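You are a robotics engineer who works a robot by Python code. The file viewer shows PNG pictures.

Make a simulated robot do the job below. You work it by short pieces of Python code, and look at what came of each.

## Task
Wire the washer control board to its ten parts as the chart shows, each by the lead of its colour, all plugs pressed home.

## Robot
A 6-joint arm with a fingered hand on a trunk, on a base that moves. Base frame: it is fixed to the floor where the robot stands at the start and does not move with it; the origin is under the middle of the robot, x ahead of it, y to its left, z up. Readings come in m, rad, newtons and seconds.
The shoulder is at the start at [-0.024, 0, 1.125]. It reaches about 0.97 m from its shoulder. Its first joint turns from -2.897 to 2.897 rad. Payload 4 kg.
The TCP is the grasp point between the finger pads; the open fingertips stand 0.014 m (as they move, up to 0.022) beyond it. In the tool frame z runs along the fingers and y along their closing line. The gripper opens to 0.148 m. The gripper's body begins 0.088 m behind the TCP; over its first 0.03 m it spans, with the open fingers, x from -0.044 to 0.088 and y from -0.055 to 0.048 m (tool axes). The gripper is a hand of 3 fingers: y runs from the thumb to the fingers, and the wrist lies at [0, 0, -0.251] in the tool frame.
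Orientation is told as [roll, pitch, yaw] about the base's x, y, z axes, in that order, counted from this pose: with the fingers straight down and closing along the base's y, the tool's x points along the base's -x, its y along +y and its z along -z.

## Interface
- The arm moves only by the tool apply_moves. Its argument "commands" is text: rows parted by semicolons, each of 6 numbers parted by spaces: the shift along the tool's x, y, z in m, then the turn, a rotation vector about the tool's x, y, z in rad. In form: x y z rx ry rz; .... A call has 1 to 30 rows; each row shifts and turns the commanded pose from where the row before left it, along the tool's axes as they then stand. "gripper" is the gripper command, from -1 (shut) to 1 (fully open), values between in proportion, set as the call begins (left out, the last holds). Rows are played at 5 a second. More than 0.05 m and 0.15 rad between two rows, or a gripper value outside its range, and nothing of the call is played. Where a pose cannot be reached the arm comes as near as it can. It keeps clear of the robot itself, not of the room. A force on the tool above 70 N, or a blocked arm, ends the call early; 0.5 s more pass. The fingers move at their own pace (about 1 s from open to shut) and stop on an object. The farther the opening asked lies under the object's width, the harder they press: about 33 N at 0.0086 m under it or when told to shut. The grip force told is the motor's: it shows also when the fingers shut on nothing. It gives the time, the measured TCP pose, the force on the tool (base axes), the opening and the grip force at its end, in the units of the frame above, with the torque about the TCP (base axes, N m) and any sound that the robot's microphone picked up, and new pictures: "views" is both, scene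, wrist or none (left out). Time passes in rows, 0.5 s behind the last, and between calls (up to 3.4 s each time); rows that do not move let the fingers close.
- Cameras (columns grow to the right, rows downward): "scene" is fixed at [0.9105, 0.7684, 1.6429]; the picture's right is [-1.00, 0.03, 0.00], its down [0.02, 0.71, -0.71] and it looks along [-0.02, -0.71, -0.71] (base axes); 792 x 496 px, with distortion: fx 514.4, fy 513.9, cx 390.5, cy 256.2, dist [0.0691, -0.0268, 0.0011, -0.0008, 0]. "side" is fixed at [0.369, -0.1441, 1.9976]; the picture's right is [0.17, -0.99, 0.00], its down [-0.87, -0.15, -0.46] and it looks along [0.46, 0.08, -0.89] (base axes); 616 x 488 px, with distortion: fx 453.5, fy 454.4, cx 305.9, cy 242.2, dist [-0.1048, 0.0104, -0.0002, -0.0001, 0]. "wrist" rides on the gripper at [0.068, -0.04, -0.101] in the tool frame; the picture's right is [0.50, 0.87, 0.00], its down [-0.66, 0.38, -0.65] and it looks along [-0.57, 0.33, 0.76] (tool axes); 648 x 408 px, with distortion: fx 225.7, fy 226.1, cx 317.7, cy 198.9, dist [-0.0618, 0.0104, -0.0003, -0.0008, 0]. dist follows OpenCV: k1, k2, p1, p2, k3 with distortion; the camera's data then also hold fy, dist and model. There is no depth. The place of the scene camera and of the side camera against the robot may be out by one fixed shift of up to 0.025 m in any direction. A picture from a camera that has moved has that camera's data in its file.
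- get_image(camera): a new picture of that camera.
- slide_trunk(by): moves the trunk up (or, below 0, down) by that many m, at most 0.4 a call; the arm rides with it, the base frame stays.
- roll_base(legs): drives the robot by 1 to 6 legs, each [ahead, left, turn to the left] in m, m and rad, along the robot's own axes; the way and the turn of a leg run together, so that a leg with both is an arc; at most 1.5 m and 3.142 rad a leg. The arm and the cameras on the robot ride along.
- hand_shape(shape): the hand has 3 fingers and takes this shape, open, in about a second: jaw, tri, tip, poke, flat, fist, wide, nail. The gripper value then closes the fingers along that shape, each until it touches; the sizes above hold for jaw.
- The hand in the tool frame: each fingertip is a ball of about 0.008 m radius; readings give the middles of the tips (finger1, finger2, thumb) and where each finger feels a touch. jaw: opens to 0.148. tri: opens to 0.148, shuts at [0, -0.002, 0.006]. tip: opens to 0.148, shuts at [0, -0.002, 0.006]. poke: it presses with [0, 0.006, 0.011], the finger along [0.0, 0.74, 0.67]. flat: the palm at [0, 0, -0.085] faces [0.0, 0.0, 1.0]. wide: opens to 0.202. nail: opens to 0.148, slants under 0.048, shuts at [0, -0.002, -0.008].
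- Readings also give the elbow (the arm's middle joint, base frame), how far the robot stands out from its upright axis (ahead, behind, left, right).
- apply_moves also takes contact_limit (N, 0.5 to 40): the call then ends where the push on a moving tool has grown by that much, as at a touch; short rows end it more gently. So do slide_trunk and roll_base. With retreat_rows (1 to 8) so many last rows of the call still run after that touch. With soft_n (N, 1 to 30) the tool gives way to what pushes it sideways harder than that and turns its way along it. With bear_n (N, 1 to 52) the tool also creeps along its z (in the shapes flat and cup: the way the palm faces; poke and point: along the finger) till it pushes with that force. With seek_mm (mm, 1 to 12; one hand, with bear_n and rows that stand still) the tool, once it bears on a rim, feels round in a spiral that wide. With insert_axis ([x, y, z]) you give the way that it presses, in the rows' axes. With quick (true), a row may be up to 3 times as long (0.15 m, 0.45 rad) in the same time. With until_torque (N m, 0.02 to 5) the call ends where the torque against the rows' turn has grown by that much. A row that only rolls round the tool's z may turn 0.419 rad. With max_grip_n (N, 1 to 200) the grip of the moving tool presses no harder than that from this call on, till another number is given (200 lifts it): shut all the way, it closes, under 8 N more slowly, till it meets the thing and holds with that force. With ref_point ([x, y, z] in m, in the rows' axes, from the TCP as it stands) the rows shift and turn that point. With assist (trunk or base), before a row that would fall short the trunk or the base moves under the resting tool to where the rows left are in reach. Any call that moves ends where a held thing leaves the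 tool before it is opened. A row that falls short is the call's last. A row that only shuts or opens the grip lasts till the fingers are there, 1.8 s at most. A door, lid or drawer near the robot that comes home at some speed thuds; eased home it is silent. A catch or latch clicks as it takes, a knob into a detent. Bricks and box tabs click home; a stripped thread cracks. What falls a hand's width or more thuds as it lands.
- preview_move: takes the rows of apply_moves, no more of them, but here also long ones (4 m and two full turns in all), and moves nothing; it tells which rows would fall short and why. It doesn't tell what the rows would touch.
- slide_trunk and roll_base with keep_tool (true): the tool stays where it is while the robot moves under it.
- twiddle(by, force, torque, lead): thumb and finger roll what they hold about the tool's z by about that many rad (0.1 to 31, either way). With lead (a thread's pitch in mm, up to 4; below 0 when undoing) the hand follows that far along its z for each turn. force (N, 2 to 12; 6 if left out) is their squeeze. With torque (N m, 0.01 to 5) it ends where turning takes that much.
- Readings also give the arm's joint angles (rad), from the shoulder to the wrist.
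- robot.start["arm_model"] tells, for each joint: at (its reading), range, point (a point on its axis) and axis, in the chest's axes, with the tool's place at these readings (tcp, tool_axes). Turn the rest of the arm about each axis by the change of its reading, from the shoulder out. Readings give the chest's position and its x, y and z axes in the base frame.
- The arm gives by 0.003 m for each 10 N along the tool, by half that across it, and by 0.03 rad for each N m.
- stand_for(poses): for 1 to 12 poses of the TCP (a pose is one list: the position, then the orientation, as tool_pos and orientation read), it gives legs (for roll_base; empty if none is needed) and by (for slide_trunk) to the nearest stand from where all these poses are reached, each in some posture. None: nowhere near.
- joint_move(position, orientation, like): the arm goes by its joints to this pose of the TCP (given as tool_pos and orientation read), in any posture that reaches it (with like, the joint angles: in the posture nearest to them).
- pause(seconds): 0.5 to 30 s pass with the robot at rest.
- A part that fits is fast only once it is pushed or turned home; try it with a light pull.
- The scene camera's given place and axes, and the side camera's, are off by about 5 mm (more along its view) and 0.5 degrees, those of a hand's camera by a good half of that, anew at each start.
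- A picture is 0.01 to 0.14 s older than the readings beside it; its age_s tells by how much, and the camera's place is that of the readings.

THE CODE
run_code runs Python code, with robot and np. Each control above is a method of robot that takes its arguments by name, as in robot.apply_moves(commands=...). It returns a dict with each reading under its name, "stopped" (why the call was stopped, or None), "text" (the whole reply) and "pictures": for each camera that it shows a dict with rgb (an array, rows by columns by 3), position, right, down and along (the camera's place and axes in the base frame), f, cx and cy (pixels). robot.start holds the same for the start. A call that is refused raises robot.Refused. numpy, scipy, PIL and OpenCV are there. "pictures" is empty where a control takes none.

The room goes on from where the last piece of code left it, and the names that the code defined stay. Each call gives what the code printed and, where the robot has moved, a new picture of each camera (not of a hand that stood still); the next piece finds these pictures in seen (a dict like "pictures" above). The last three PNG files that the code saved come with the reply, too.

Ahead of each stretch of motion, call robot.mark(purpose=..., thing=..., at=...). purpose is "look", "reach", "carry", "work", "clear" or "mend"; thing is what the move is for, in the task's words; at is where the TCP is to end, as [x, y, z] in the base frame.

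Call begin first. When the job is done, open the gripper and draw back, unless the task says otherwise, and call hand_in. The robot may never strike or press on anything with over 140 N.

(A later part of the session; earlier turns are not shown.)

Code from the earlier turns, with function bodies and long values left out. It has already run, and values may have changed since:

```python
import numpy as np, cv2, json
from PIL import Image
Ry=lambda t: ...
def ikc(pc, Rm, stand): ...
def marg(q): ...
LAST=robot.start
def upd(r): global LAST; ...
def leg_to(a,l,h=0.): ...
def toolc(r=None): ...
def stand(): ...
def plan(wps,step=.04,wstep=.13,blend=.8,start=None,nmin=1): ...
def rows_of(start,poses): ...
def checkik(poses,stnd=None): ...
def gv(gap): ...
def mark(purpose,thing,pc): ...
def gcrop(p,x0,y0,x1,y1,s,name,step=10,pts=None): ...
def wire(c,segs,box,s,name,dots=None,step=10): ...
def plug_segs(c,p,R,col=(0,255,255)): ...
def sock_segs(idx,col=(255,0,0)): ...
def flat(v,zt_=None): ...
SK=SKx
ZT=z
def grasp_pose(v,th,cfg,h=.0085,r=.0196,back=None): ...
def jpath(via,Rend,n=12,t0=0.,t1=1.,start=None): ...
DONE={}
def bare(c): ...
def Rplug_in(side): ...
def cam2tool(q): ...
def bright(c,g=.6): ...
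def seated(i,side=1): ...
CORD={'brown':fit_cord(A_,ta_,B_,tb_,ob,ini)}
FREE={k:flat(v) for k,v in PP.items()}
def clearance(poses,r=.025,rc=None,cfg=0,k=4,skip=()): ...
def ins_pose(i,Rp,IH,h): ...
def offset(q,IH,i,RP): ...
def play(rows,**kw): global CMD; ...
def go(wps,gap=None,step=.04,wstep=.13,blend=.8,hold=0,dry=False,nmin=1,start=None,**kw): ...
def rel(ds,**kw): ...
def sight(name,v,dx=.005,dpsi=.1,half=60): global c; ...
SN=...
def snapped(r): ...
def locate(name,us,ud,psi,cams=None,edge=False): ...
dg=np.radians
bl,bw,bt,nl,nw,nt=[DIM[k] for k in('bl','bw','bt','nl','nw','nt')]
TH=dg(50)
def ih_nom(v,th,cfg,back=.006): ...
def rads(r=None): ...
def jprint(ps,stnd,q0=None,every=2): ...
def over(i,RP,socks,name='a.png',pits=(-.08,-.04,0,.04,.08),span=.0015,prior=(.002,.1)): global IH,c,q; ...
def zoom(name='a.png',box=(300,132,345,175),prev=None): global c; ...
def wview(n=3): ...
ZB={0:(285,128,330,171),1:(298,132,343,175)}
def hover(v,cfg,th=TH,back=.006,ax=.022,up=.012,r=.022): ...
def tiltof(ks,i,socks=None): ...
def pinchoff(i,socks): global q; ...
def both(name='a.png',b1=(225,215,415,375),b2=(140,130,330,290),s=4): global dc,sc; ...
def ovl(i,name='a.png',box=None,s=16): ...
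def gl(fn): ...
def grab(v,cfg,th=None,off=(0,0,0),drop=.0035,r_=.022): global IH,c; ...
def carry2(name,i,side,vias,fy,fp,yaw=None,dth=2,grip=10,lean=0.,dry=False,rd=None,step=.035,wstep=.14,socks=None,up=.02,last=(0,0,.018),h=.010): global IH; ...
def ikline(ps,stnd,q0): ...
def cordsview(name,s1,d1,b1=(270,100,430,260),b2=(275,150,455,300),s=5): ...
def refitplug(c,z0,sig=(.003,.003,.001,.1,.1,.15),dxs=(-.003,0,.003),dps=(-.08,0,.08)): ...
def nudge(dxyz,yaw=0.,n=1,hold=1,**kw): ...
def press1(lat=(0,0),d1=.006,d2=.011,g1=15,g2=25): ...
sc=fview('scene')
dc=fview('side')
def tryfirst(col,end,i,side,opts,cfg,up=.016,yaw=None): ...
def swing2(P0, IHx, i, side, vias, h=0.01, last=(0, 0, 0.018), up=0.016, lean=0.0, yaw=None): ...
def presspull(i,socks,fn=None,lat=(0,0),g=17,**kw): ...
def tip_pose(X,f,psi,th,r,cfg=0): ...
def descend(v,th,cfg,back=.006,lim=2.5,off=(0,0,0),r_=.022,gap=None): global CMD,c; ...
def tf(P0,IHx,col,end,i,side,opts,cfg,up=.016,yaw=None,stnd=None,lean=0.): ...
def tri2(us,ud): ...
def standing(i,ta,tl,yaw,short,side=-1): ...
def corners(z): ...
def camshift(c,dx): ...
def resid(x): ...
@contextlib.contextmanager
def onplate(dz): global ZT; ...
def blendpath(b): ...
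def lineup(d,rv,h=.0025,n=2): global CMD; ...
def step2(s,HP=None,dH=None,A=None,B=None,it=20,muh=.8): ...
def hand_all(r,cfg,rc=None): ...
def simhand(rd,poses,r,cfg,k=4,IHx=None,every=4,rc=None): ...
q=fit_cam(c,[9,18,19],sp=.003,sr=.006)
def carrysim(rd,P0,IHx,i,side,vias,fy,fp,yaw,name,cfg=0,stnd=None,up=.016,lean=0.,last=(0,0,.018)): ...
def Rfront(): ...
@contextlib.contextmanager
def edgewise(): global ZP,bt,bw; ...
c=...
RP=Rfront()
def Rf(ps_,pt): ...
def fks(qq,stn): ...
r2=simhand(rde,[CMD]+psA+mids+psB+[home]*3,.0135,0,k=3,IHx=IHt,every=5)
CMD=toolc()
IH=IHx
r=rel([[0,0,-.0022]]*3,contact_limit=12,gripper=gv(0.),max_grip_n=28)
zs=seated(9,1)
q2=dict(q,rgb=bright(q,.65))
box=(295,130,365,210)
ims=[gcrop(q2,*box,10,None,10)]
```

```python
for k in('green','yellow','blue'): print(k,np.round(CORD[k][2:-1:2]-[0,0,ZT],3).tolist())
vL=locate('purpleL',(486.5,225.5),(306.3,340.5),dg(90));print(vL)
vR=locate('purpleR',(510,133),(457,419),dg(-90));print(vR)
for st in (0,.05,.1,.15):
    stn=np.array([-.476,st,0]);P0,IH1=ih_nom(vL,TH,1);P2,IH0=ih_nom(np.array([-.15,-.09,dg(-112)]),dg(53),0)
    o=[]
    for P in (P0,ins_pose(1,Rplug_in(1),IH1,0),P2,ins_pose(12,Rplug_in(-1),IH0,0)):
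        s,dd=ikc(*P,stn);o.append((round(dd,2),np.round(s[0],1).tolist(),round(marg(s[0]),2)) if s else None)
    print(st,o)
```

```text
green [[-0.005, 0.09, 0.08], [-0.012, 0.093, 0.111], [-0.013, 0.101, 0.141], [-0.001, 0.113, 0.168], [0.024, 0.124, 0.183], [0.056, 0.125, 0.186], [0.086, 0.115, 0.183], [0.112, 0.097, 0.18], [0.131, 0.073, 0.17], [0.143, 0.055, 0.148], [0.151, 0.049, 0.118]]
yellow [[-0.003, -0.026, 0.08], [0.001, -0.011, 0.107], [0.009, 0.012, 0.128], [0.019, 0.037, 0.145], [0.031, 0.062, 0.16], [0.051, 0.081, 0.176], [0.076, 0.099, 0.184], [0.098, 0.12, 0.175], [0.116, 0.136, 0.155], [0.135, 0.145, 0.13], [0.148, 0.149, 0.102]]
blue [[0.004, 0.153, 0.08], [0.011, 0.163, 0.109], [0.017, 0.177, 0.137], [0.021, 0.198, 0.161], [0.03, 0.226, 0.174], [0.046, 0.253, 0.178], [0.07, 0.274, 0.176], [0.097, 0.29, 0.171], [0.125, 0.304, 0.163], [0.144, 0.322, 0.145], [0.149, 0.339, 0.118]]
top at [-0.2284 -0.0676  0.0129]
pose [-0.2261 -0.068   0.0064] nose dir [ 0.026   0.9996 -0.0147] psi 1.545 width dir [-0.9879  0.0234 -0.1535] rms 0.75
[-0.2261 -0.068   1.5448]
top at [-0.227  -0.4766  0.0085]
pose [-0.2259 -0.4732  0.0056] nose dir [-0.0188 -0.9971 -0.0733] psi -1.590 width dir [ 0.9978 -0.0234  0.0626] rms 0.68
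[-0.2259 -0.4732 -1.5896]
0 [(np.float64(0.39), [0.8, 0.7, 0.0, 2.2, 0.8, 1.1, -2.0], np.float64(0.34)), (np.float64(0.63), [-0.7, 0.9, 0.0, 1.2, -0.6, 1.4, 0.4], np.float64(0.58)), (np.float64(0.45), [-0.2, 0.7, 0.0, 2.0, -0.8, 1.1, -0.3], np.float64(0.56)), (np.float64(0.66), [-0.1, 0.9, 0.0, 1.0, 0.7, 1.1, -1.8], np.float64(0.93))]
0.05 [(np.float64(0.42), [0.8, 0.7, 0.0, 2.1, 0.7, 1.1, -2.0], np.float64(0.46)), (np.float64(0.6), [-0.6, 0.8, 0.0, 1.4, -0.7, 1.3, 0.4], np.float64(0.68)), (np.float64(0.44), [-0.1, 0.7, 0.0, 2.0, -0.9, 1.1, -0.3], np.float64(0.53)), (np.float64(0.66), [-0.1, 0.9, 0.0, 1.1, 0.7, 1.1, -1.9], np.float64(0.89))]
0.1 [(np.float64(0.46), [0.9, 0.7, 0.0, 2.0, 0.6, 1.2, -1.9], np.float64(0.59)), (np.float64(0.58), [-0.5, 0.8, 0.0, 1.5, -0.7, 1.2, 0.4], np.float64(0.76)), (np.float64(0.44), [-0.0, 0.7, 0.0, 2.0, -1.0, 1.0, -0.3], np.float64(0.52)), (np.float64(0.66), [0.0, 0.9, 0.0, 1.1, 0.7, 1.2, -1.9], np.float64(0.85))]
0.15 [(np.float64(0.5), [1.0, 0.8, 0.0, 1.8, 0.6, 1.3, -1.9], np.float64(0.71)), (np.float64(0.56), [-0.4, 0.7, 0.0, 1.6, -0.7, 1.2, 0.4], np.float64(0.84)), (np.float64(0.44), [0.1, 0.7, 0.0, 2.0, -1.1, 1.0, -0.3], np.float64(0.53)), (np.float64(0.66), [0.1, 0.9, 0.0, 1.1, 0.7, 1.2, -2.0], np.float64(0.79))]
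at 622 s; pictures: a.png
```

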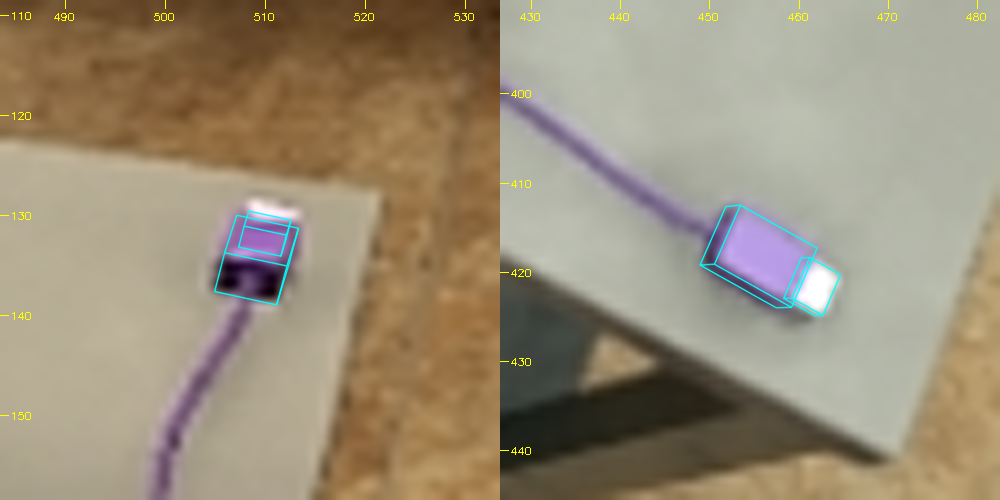

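```python
vL=np.array([-.2265,-.068,1.56]);FREE['purpleL']=flat(vL);FREE['purpleR']=flat([-.226,-.473,-1.59]);stn=np.array([-.476,.1,0])
P0,IH1=ih_nom(vL,dg(52),1)
opts=[([(-.19,.02,.05),(-.10,.15,.075),(-.03,.215,.08)],[1,1,1],[.15,.55,.92]),
      ([(-.225,.05,.045),(-.20,.19,.06),(-.11,.235,.075),(-.035,.225,.08)],[1,1,1,1],[.1,.35,.7,.95]),
      ([(-.228,.08,.045),(-.215,.23,.06),(-.12,.26,.075),(-.035,.23,.08)],[1,1,1,1],[.1,.3,.7,.95])]
rds=tf(P0,IH1,'purple','L',1,1,opts,1,stnd=stn)
for rd_ in rds:
    z=rd_.B();vv=np.array([z[0][0],z[0][1],np.arctan2(z[1][1,0],z[1][0,0])])
    print(np.round(vv,3),clearance([grasp_pose(vv,dg(53),0,h=.0088,r=.0213,back=.006)],r=.0213,cfg=0,k=4,skip=('table','purpleL')))
```

```text
[(-0.19, 0.02, 0.05), (-0.1, 0.15, 0.075), (-0.03, 0.215, 0.08)] 15 margin 0.29 reach 0.575 jump 1.53 [((10.1, 12, 41), 'cord blue'), ((17.8, 13, 0), 'sock1'), ((17.8, 13, 4), 'sock0')]
  free plug p [-0.142 -0.108  0.006] nose [-0.46 -0.89 -0.  ] face [-0.01  0.    1.  ] hand-cord 35 
  cord [[-0.012, 0.174, 0.094], [-0.033, 0.115, 0.089], [-0.055, 0.063, 0.059], [-0.079, 0.012, 0.029], [-0.107, -0.042, 0.011]]
[(-0.225, 0.05, 0.045), (-0.2, 0.19, 0.06), (-0.11, 0.235, 0.075), (-0.035, 0.225, 0.08)] 18 margin 0.07 reach 0.575 jump 1.53 [((11.0, 15, 41), 'cord blue'), ((17.8, 16, 0), 'sock1'), ((17.8, 16, 4), 'sock0')]
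  free plug p [-0.179 -0.088  0.006] nose [-0.58 -0.81 -0.  ] face [-0.01  0.    1.  ] hand-cord 34 
  cord [[-0.015, 0.175, 0.094], [-0.042, 0.119, 0.089], [-0.07, 0.07, 0.059], [-0.1, 0.022, 0.029], [-0.135, -0.027, 0.01]]
[(-0.228, 0.08, 0.045), (-0.215, 0.23, 0.06), (-0.12, 0.26, 0.075), (-0.035, 0.23, 0.08)] 19 margin 0.02 reach 0.575 jump 1.53 [((11.6, 16, 41), 'cord blue'), ((17.8, 17, 0), 'sock1'), ((17.8, 17, 4), 'sock0')]
  free plug p [-0.193 -0.08   0.006] nose [-0.63 -0.78 -0.  ] face [-0.01  0.01  1.  ] hand-cord 33 
  cord [[-0.017, 0.176, 0.094], [-0.046, 0.121, 0.089], [-0.075, 0.073, 0.059], [-0.108, 0.027, 0.029], [-0.146, -0.021, 0.01]]
[-0.142 -0.108 -2.052] [((-10.8, 0, 47), 'cord green'), ((14.0, 0, 47), 'cord yellow'), ((23.9, 0, 20), 'board'), ((35.2, 0, 47), 'cord brown')]
[-0.179 -0.088 -2.194] [((-3.7, 0, 47), 'cord green'), ((27.1, 0, 47), 'cord yellow'), ((46.2, 0, 47), 'cord brown'), ((55.5, 0, 21), 'board')]
[-0.193 -0.08  -2.248] [((-0.6, 0, 47), 'cord green'), ((32.3, 0, 47), 'cord yellow'), ((50.7, 0, 47), 'cord brown'), ((64.8, 0, 37), 'redR')]
at 622 s; pictures: none, as the robot has not moved
```

```python
THP=dg(52);hv=hover(vL,1,th=THP);DLs=.1-stand()[1]
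Pend=(hv[0]+[0,-DLs,.03],hv[1]);print(Pend[0]-[0,0,ZT])
DSF=[[0,0,.002],[-.002,0,.008],[-.008,0,.014],[-.016,-.002,.014]]
CMD0=CMD;CMD=(CMD[0]+[0,0,.0062],CMD[1])
wps=jpath([np.array([-.11,-.30,ZT+.10]),Pend[0]],Pend[1],t0=0.05,t1=1,start=(CMD[0]+np.sum(DSF,0),CMD[1]),n=8)
pre=[(CMD[0]+np.sum(DSF[:k+1],0),CMD[1]) for k in range(4)];s0,ps=plan(wps,.04,.145,.8,start=pre[-1]);ps=pre+ps;CMD=CMD0
print(len(ps),checkik(ps),clearance(ps[4:],r=.0215,cfg=0,k=4));_=jprint(ps,stand(),every=2)
print(clearance([(Pend[0]+[0,DLs*u,0],Pend[1]) for u in np.linspace(0,1,8)],r=.0215,cfg=1,k=3))
```

```text
[-0.2267 -0.336   0.0767]
13 margin 0.23 reach 0.474 jump 0.20 [((31.5, 0, 0), 'cord pink'), ((35.8, 0, 0), 'plug9'), ((49.2, 0, 4), 'cord white'), ((49.6, 0, 24), 'board')]
[-0.009 -0.271  0.042] [ 0.31  0.41  0.    2.21  2.04  0.18 -2.27] 0.36
[-0.019 -0.271  0.064] [ 0.32  0.34  0.    2.24  1.81  0.17 -2.05] 0.33
[-0.05  -0.278  0.083] [ 0.39  0.26  0.    2.31  1.68  0.24 -1.99] 0.25
[-0.099 -0.296  0.096] [ 0.65  0.26  0.    2.32  1.29  0.61 -1.98] 0.25
[-0.148 -0.312  0.092] [ 0.83  0.37  0.    2.21  0.97  0.92 -1.97] 0.36
[-0.194 -0.326  0.083] [ 0.92  0.53  0.    2.05  0.72  1.19 -1.93] 0.52
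[-0.227 -0.336  0.077] [ 0.95  0.65  0.    1.92  0.57  1.37 -1.89] 0.64
[((46.2, 7, 24), 'purpleL'), ((55.8, 0, 24), 'table'), ((85.0, 0, 40), 'purpleR')]
at 622 s; pictures: none, as the robot has not moved
```

```python
mark('clear','pink plug',CMD[0]+np.sum(DSF,0))
r=rel([[0,0,.0062]],max_grip_n=8)
pre=[(CMD[0]+np.sum(DSF[:k+1],0),CMD[1]) for k in range(4)];s0,ps=plan(wps,.04,.145,.8,start=pre[-1]);ps=pre+ps
mark('reach','purple lead, plug',hv[0]);r=play(rows_of(CMD,ps),gripper=gv(.027));CFG=1
c9=wview(3)
r=robot.roll_base(legs=[leg_to(-.476,.1)]);upd(r);CMD=toolc();print(r['stopped'],stand(),CMD[0]-hv[0])
both('a.png',b1=(345,55,445,185),b2=(390,200,520,330),s=7)
_=tiltof([sc,dc],9,[8,9]);_=tiltof([sc,dc],8,[8,9]);_=tiltof([sc,dc],19,[18,19])
```

```text
t 622.5 tcp [-0.01   -0.271   0.9028] F [-2.8  1.4  4. ] gap 0.0111 grip 10.2 |  | 
    tips [[0.0123, 0.002, 0.0038], [-0.0106, 0.0045, 0.0053], [-0.0006, -0.0068, 0.0023]] touch [[0.0076, 0.0027, 0.0046], [-0.0068, 0.0037, 0.005], [0.0006, 0.0008, 0.0043]]
    stops so far: 1
    off command mm [-0.9 -0.2  2.7]
t 625.5 tcp [-0.227  -0.3387  0.938 ] F [0.2 0.3 0. ] gap 0.0269 grip 0.1 |  | 
    stops so far: 1
    off command mm [-0.3 -2.7  1.5]
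None [-0.4766  0.0997  0.0093] [-0.001   0.0029  0.0305]
pose [ 0.0002 -0.2692  0.0382] nose dir [ 0.0265 -0.0429 -0.9987] psi -1.017 width dir [-0.9961 -0.0851 -0.0228] rms 0.59
   -> board socket 10 tilt a,l deg [-1.5  2.5] nose short mm 1.6
pose [ 0.0006 -0.2103  0.0366] nose dir [-0.0286  0.0752 -0.9968] psi 1.934 width dir [-0.9981  0.0531  0.0326] rms 0.73
   -> board socket 9 tilt a,l deg [ 1.6 -4.3] nose short mm -0.1
pose [ 0.1532 -0.4501  0.0573] nose dir [-0.1106  0.0412 -0.993 ] psi 2.785 width dir [-0.9937 -0.0202  0.1098] rms 0.87
   -> the buzzer tilt a,l deg [ 6.3 -2.4] nose short mm 1.1
at 628 s; pictures: scene, wrist, side, a.png
```

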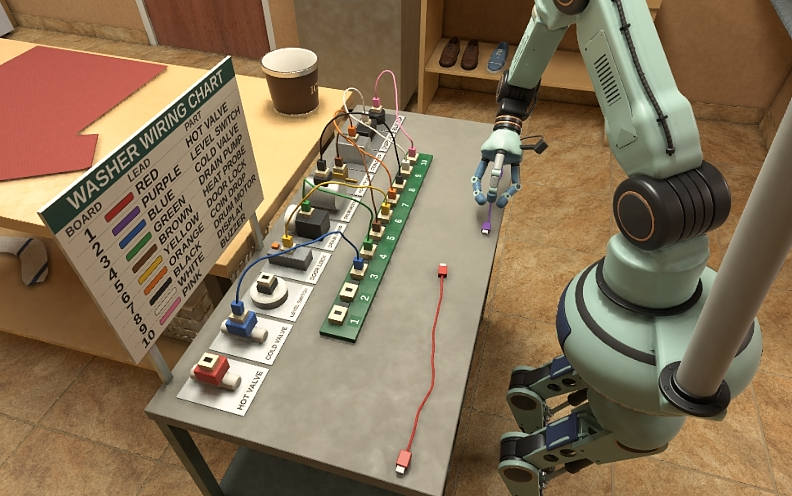

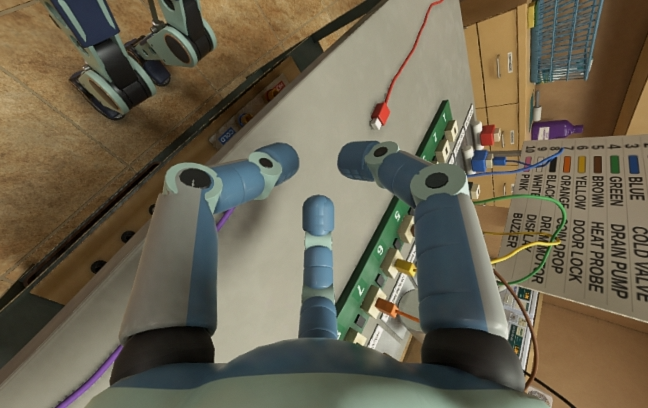

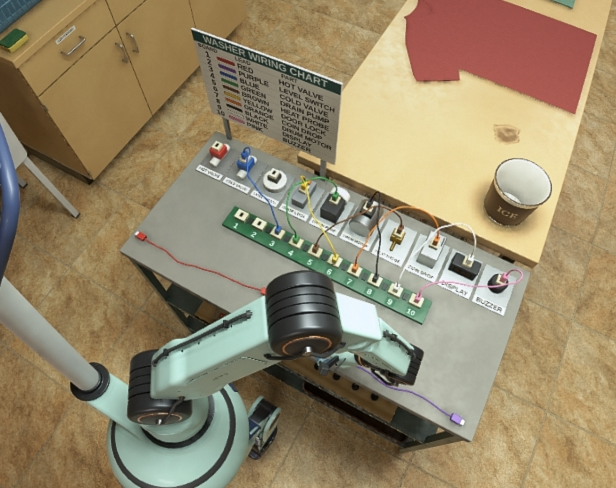

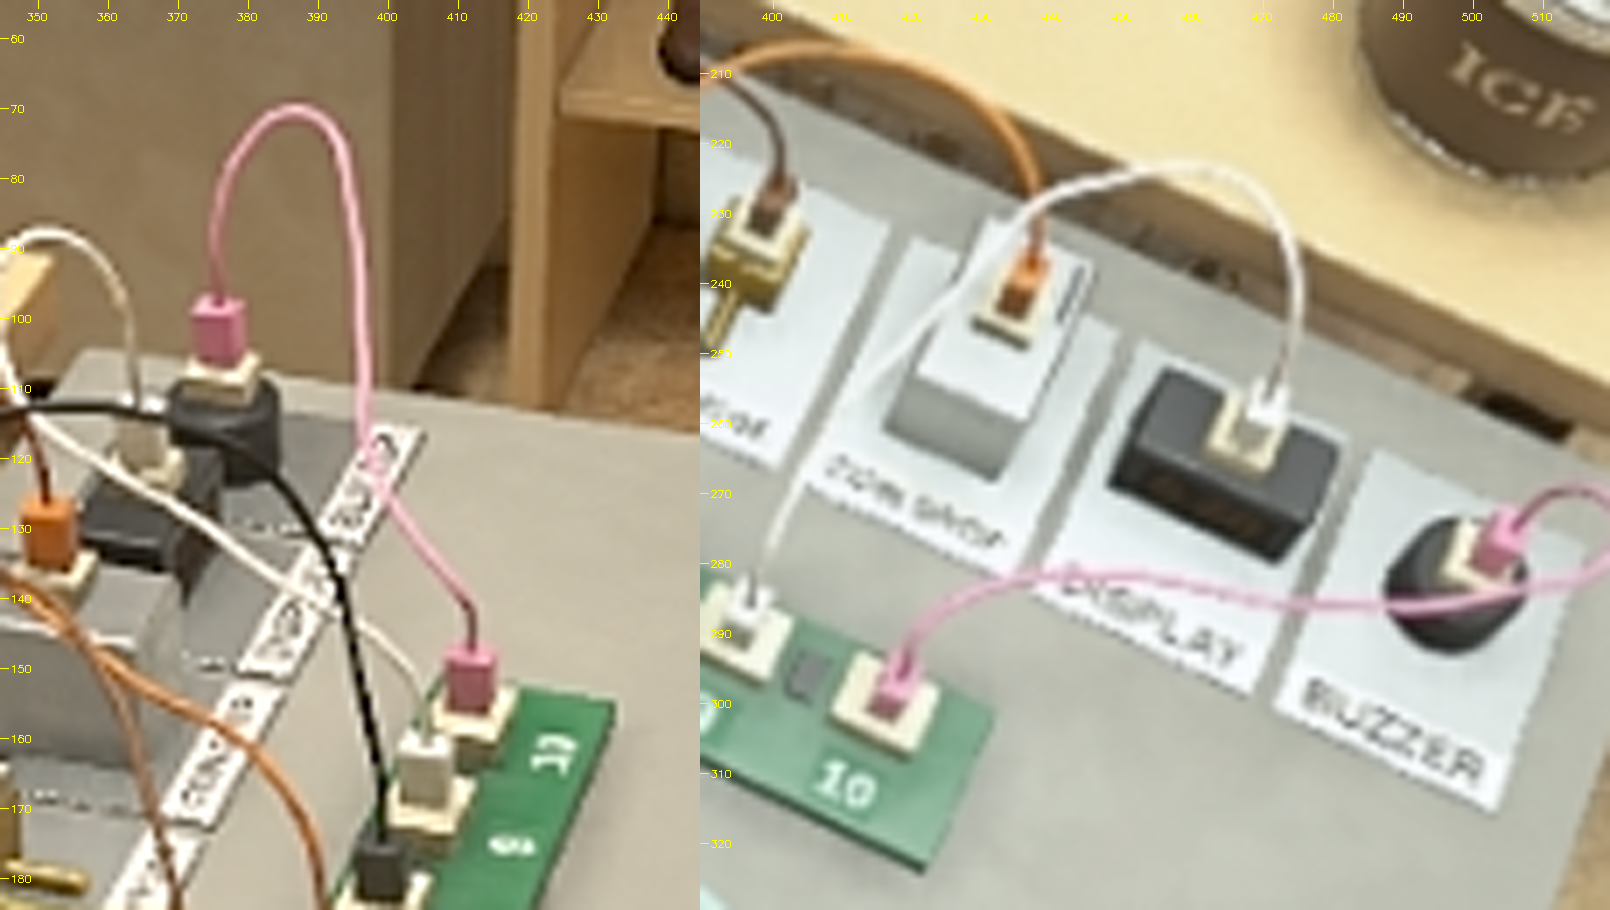

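```python
r=go([hv],step=.02,hold=2)
w=sight('purpleL',vL);print(rads())
```

```text
4 rows margin 0.64 reach 0.477 jump 0.04
t 629.3 tcp [-0.2253 -0.0898  0.9059] F [ 0.1  0.1 -0.2] gap 0.0269 grip 0.0 |  | 
    stops so far: 1
    off command mm [ 1.4 -0.5 -0.6]
flat [-0.2269 -0.069   1.5507] moved [-0.0004 -0.001  -0.0093]
r [21.6 20.5 21.2] touch []
at 629 s; pictures: scene, wrist, side, a.png
```

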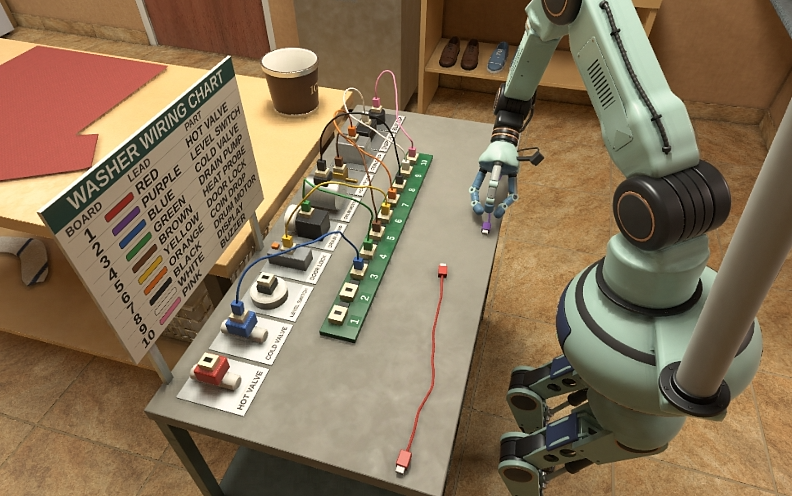

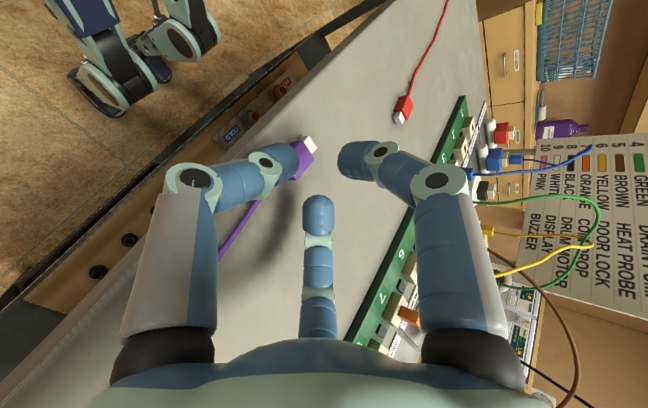

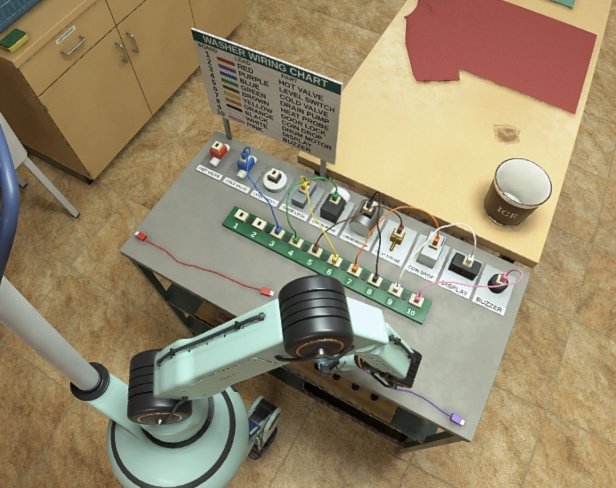

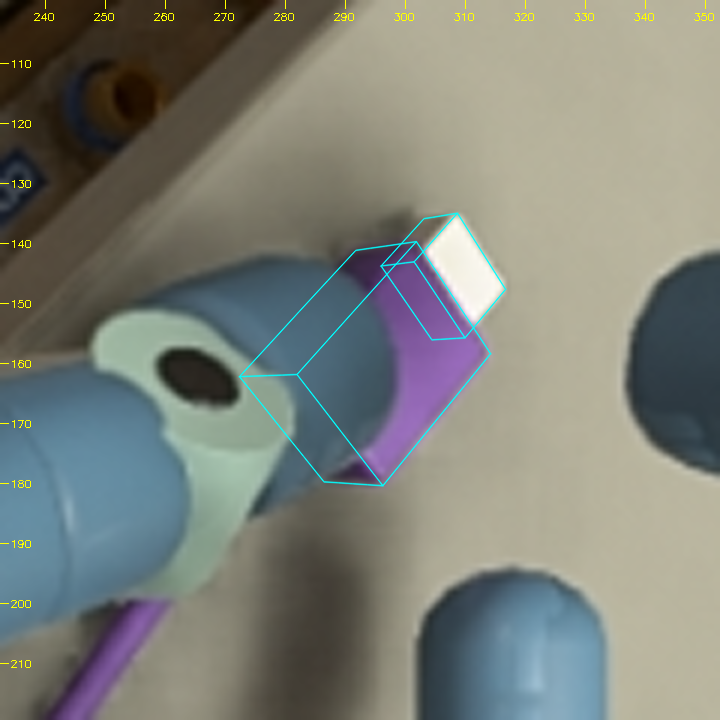

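```python
w,m,ok=grab(w,1,th=THP,r_=.0213);print(ok)
```

```text
t 632.2 tcp [-0.228  -0.0729  0.8802] F [ 0.4 -0.4  0.4] gap 0.0277 grip 0.1 | stopped in row 10: the force on the tool changed by as much as was ask | 
    tips [[0.0194, 0.0095, 0.0064], [-0.0173, 0.011, 0.0059], [-0.0005, -0.0212, 0.0061]] touch [None, None, [-0.0042, -0.021, 0.0149]]
    stops so far: 1
    off command mm [0. 0. 0.]
flat [-0.227  -0.0682  1.5643] moved [-0.0001  0.0009  0.0136]
pair in the plug frame mm [[-6.0, -17.4, 4.2], [-6.4, 18.9, 2.7]] r [21.6 20.5 21.2] touch [0, 0, 1]
t 633.3 tcp [-0.2281 -0.0747  0.8785] F [-1.2 -0.3  3.3] gap 0.0195 grip 4.7 |  | 
    tips [[0.0096, 0.005, 0.0031], [-0.0133, 0.0095, 0.0052], [0.0, -0.0163, 0.0049]] touch [None, [-0.0111, 0.0057, 0.0045], [-0.0037, -0.0127, 0.0089]]
    stops so far: 1
    off command mm [-0.5 -0.8  1.8]
r [10.8 16.3 16.3] touch [0, 1, 1]
coarse [1.  0.  0.5] 0.04 in hand: theta 52.4 tips [[4.0, 0.3, 18.6], [-5.6, -14.5, 3.2], [-5.6, 14.5, 2.7]] n 84 rms 0.28 moved [-0.2 -0.1 -0.4] [-0.02 -0.03  0.04]
True
at 633 s; pictures: scene, wrist, side, a.png
```

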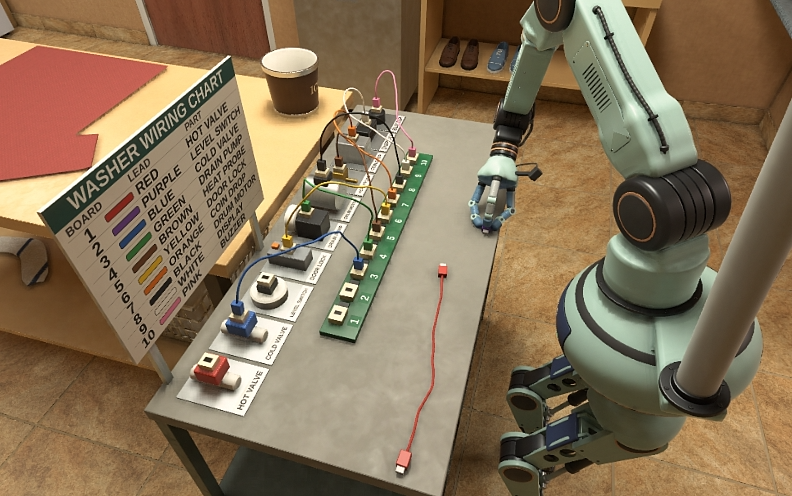

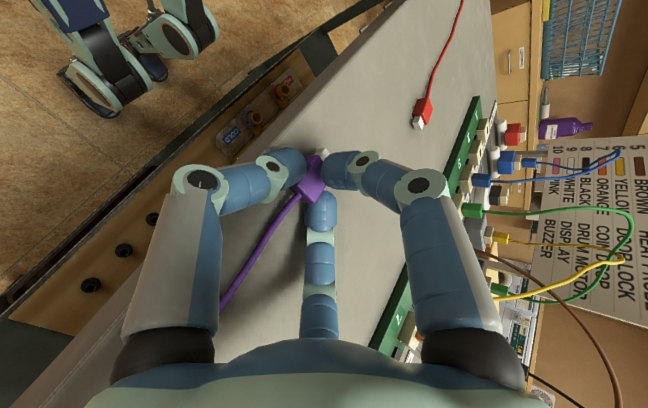

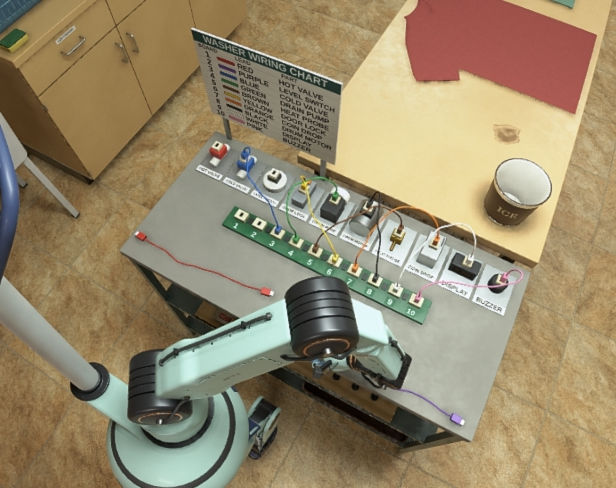

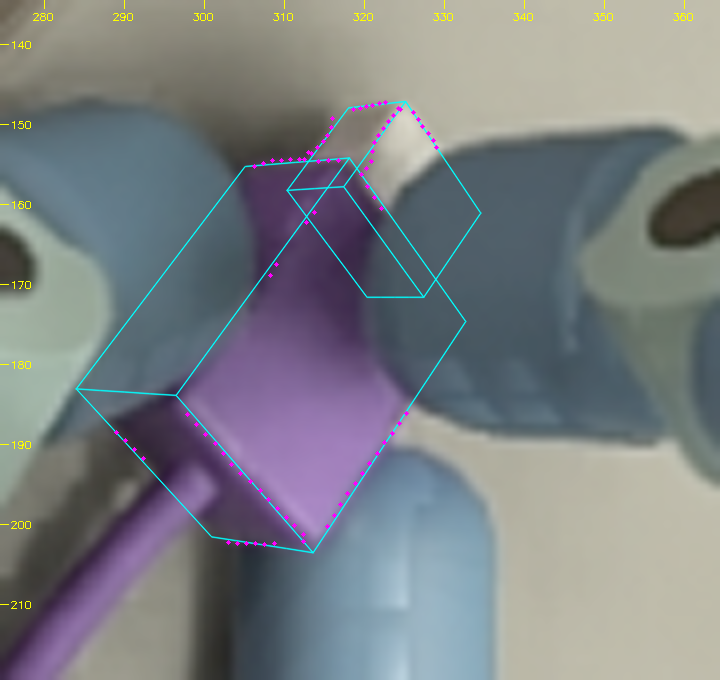

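```python
CMD=cam2tool(c)
tc=np.array([t for t in LAST['touch'] if t is not None]);print(np.round((tc-IH[0])@IH[1]*1e3,1))
VU=dict(vias=[(-.215,.04,.045),(-.165,.175,.065),(-.065,.228,.078)],fy=[1,1,1],fp=[.12,.45,.93])
rds=tf(CMD,IH,'purple','L',1,1,[(VU['vias'],VU['fy'],VU['fp'])],1)
z=rds[0].B();vv=np.array([z[0][0],z[0][1],np.arctan2(z[1][1,0],z[1][0,0])+.1])
print(np.round(vv,3),clearance([grasp_pose(vv,dg(51),0,h=.0088,r=.0213,back=.006)],r=.0213,cfg=0,k=3,skip=('table','purpleL')))
ps=carry2('purpleL',1,1,VU['vias'],VU['fy'],VU['fp'],dth=2,grip=10,socks=[0,1,2],dry=True,up=.016,last=(-.006,0,.012))
```

```text
[[ -6.  -10.1   3.6]
 [ -3.5   9.5  -1. ]]
[(-0.215, 0.04, 0.045), (-0.165, 0.175, 0.065), (-0.065, 0.228, 0.078)] 17 margin 0.13 reach 0.569 jump 0.49 [((11.2, 14, 41), 'cord blue'), ((17.6, 15, 0), 'sock1'), ((17.9, 15, 4), 'sock0')]
  free plug p [-0.167 -0.095  0.006] nose [-0.55 -0.84 -0.  ] face [-0.01  0.    1.  ] hand-cord 33 
  cord [[-0.014, 0.175, 0.095], [-0.039, 0.118, 0.089], [-0.065, 0.067, 0.059], [-0.093, 0.019, 0.029], [-0.126, -0.032, 0.011]]
[-0.167 -0.095 -2.051] [((10.8, 0, 47), 'cord green'), ((44.1, 0, 47), 'cord yellow'), ((48.7, 0, 20), 'board')]
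17 rows margin 0.13 reach 0.566 jump 0.47
[((12.6, 15, 41), 'cord blue'), ((19.3, 0, 24), 'table'), ((19.7, 15, 0), 'sock1'), ((21.1, 15, 4), 'sock0'), ((24.2, 4, 12), 'redR')]
at 633 s; pictures: none, as the robot has not moved
```

```python
VU['vias']=[(-.21,.035,.047),(-.155,.172,.067),(-.06,.226,.078)]
d,rv=carry2('purpleL',1,1,VU['vias'],VU['fy'],VU['fp'],dth=2,grip=10,socks=[0,1,2],dry=False,up=.016,last=(-.006,0,.012),h=.008)
print(d,rv,rads())
```

```text
17 rows margin 0.16 reach 0.566 jump 0.45
[((14.1, 15, 41), 'cord blue'), ((17.7, 15, 0), 'sock1'), ((19.1, 15, 4), 'sock0'), ((19.9, 0, 24), 'table'), ((24.5, 4, 12), 'redR')]
t 637.3 tcp [0.0033 0.2228 0.9144] F [-0.5  0.2  0.7] gap 0.0187 grip 4.5 |  | 
    tips [[0.0054, 0.0045, 0.0017], [-0.014, 0.0101, 0.0053], [0.0, -0.0163, 0.0049]] touch [None, [-0.0109, 0.0049, 0.0045], [-0.0031, -0.0111, 0.0047]]
    stops so far: 1
    off command mm [ 3.5  0.9 -4.8]
coarse [0.5 0.  0.5] -0.08 in hand: theta 48.5 tips [[0.8, -1.1, 16.2], [-6.1, -15.1, 2.8], [-6.5, 14.8, 3.2]] n 82 rms 0.23 moved [-0.6  0.   0.7] [-0.02 -0.02 -0.02]
socket fit mm [-2.2  1.3  1.1] n 52 rms 0.42
nose - slot mm [3.4 5.4 4.1] plug rot [ 0.107 -0.025  0.02 ]
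[0.0034 0.0054 0.0041] [ 0.1071 -0.0251  0.0204] r [ 7.  17.3 16.3] touch [0, 1, 1]
at 637 s; pictures: scene, wrist, side, a.png
```

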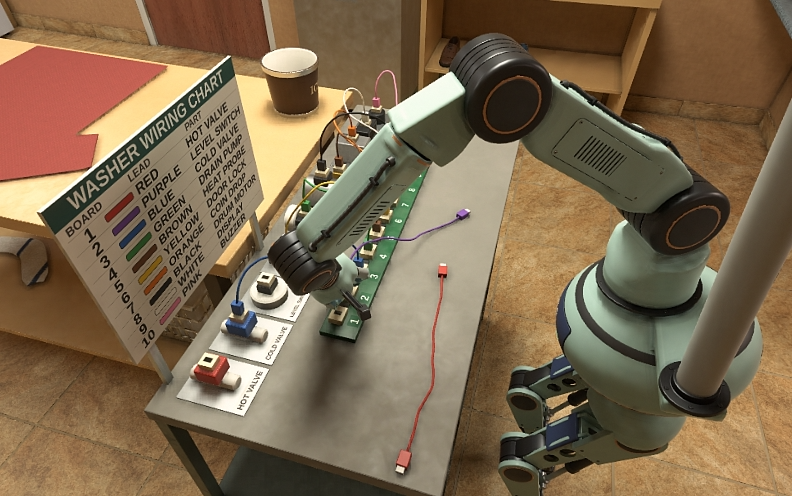

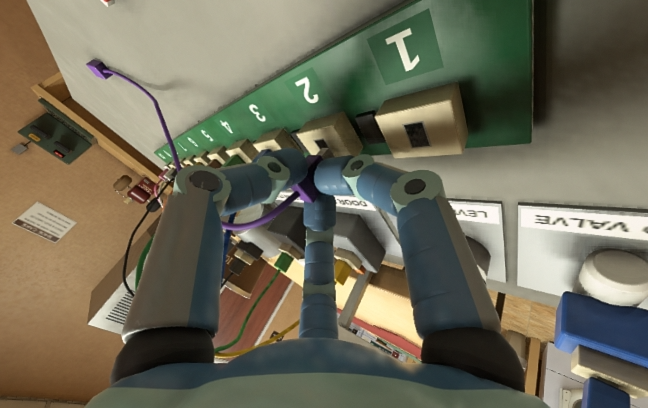

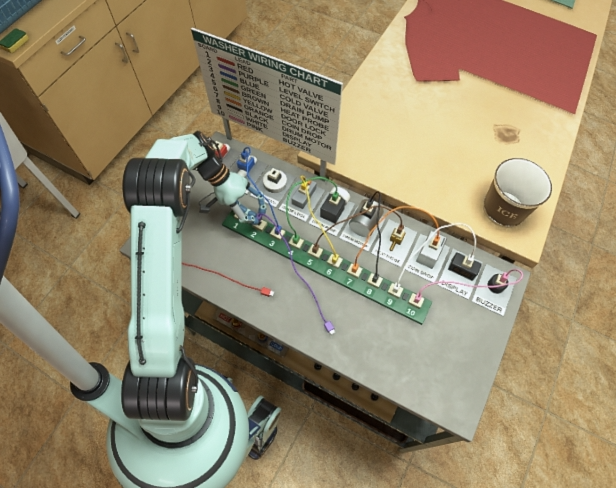

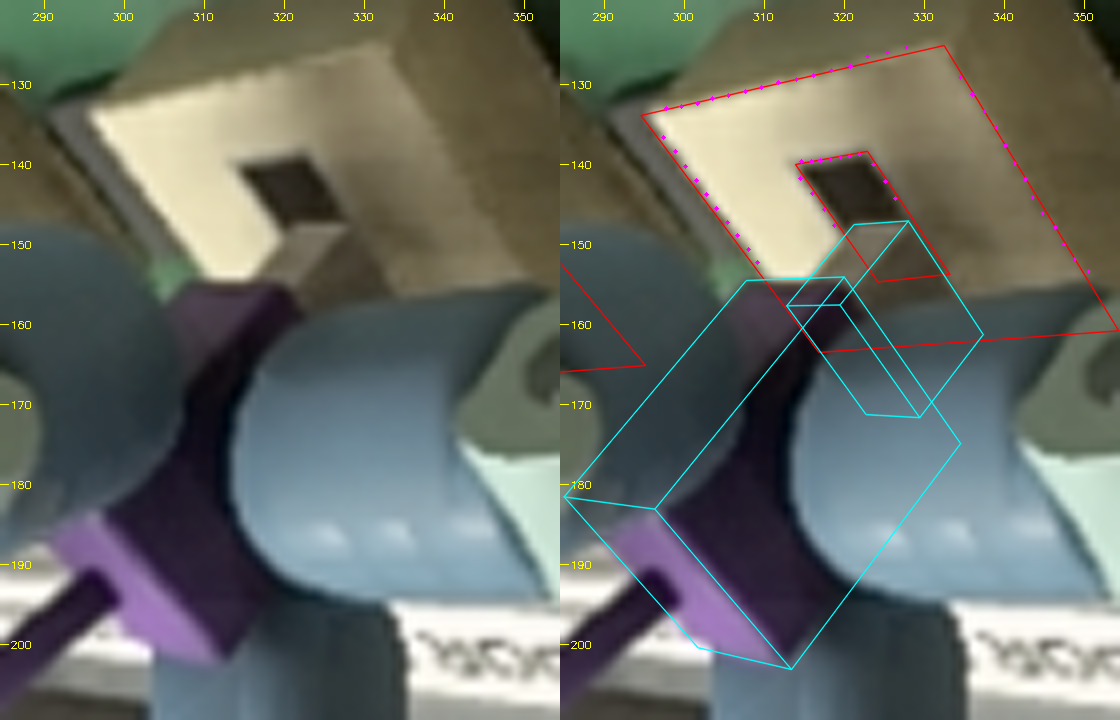

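```python
mark('work','purple plug into board socket 2',CMD[0]+[0,0,-.014])
r=lineup(d*[.7,.85,1],rv*[.85,.3,.6],h=.0035)
d,rv=over(1,RP,[0,1,2],pits=(-.03,0,.03),span=.001,prior=(.001,.05));print(rads())
ovl(1,'b.png',box=(305,130,350,170),s=16)
```

```text
t 638.1 tcp [0.0008 0.2193 0.9162] F [-0.2 -0.5  1. ] gap 0.0196 grip 3.8 |  | 
    tips [[0.0094, 0.0057, 0.003], [-0.0151, 0.0085, 0.0051], [0.0, -0.0163, 0.0049]] touch [None, [-0.0121, 0.0035, 0.0058], [-0.0035, -0.0111, 0.005]]
    stops so far: 1
    off command mm [ 0.7 -3.2  1.6]
coarse [-0.5  0.   0. ] 0 in hand: theta 47.8 tips [[5.3, 0.0, 18.7], [-6.5, -14.5, 2.5], [-6.2, 14.5, 3.3]] n 80 rms 0.26 moved [-0.2 -0.5  0.2] [ 0.02 -0.01 -0.02]
socket fit mm [-0.2  2.4 -0.4] n 47 rms 0.42
nose - slot mm [0.9 1.  5.1] plug rot [ 0.028 -0.031 -0.023]
r [11.  17.3 16.3] touch [0, 1, 1]
px per mm a,l,z [[0.77, 1.16], [1.07, -0.07], [-0.81, 1.05]]
at 638 s; pictures: scene, wrist, side, a.png, b.png
```

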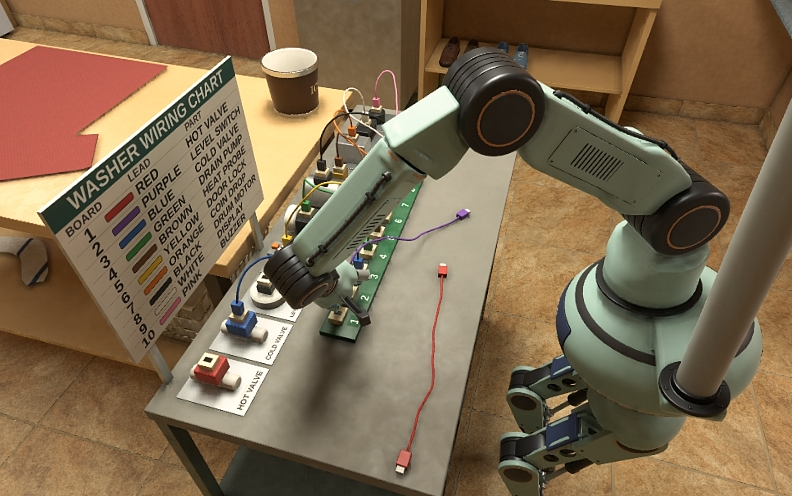

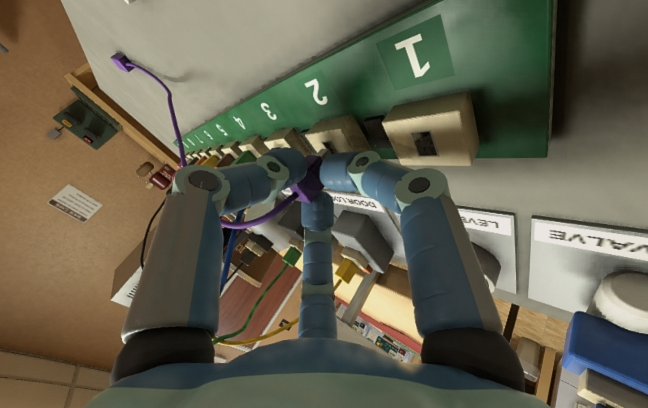

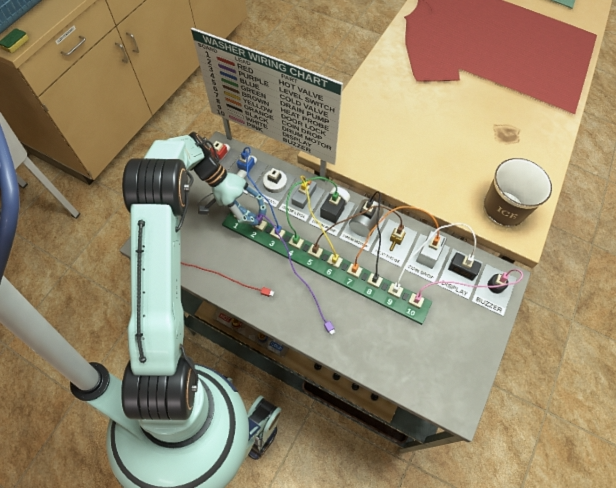

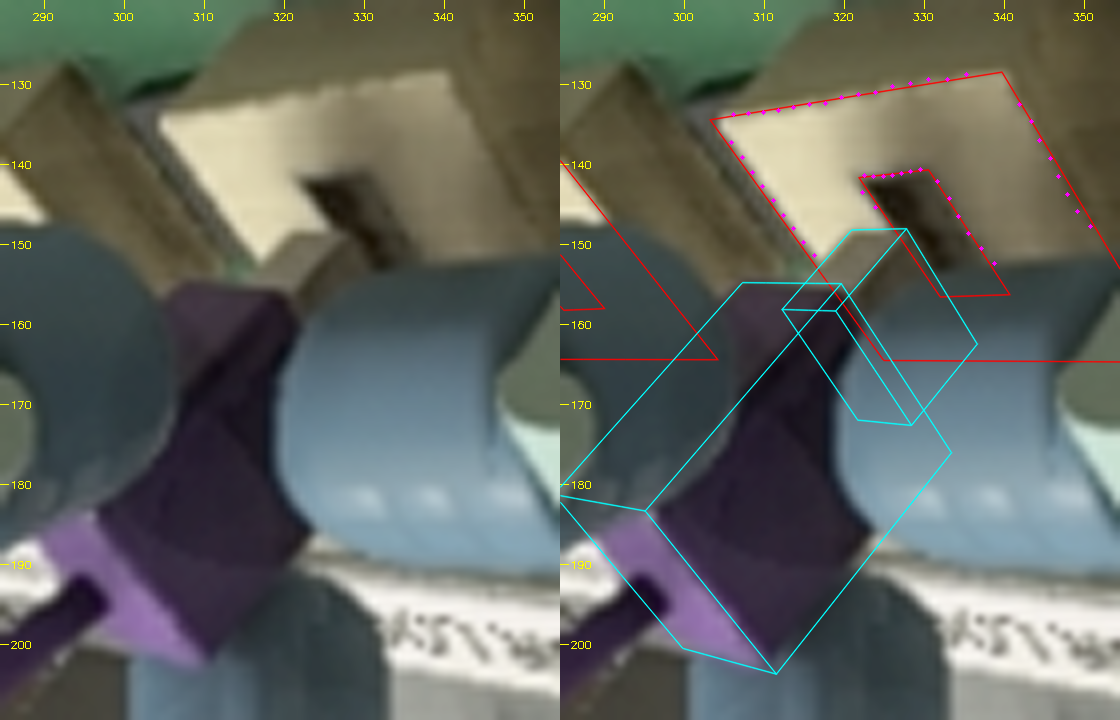

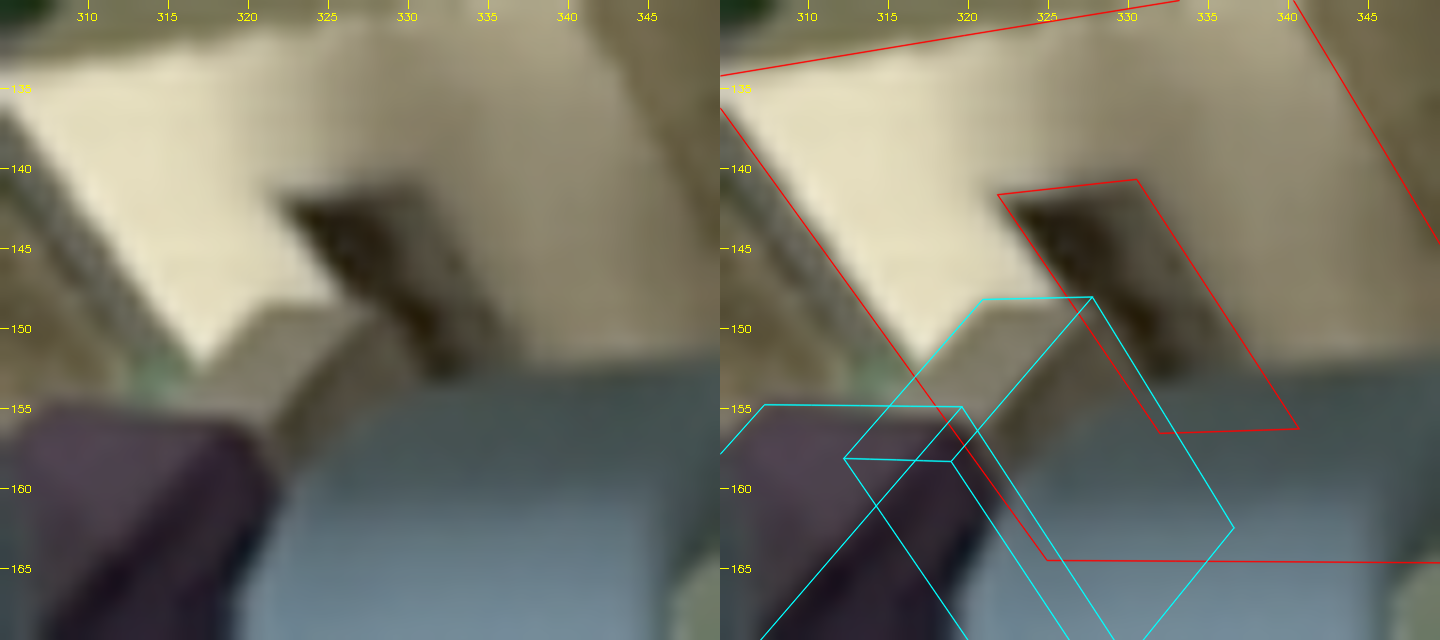

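```python
r=rel([[-.0009,-.0008,-.0016]]+[[0,0,-.0016]]*6,contact_limit=3)
zoom(box=ZB[CFG]);pinchoff(1,[0,1,2]);print(offset(q,IH,1,RP),rads())
```

```text
t 639.6 tcp [-0.0017  0.2194  0.9101] F [-0.2 -0.1  2.8] gap 0.0187 grip 6.5 | stopped in row 5: the force on the tool changed by as much as was aske | 
    tips [[0.0059, 0.0035, 0.0021], [-0.0153, 0.0092, 0.0047], [0.0, -0.0163, 0.0049]] touch [None, [-0.0119, 0.0049, 0.0049], [-0.0034, -0.0108, 0.0047]]
    stops so far: 1
    off command mm [0. 0. 0.]
socket fit mm [-0.2  2.   0.8] n 30 rms 0.45
pinch - slot mm [-1.4  2.1 28.2] hand tilt 41.0
nose - slot mm [-1.  -0.5  0.8] plug rot [ 0.022 -0.03  -0.017]
(array([-0.001 , -0.0005,  0.0008]), array([ 0.0217, -0.0299, -0.0174])) r [ 6.9 17.9 16.3] touch [0, 1, 1]
at 640 s; pictures: scene, wrist, side, a.png
```

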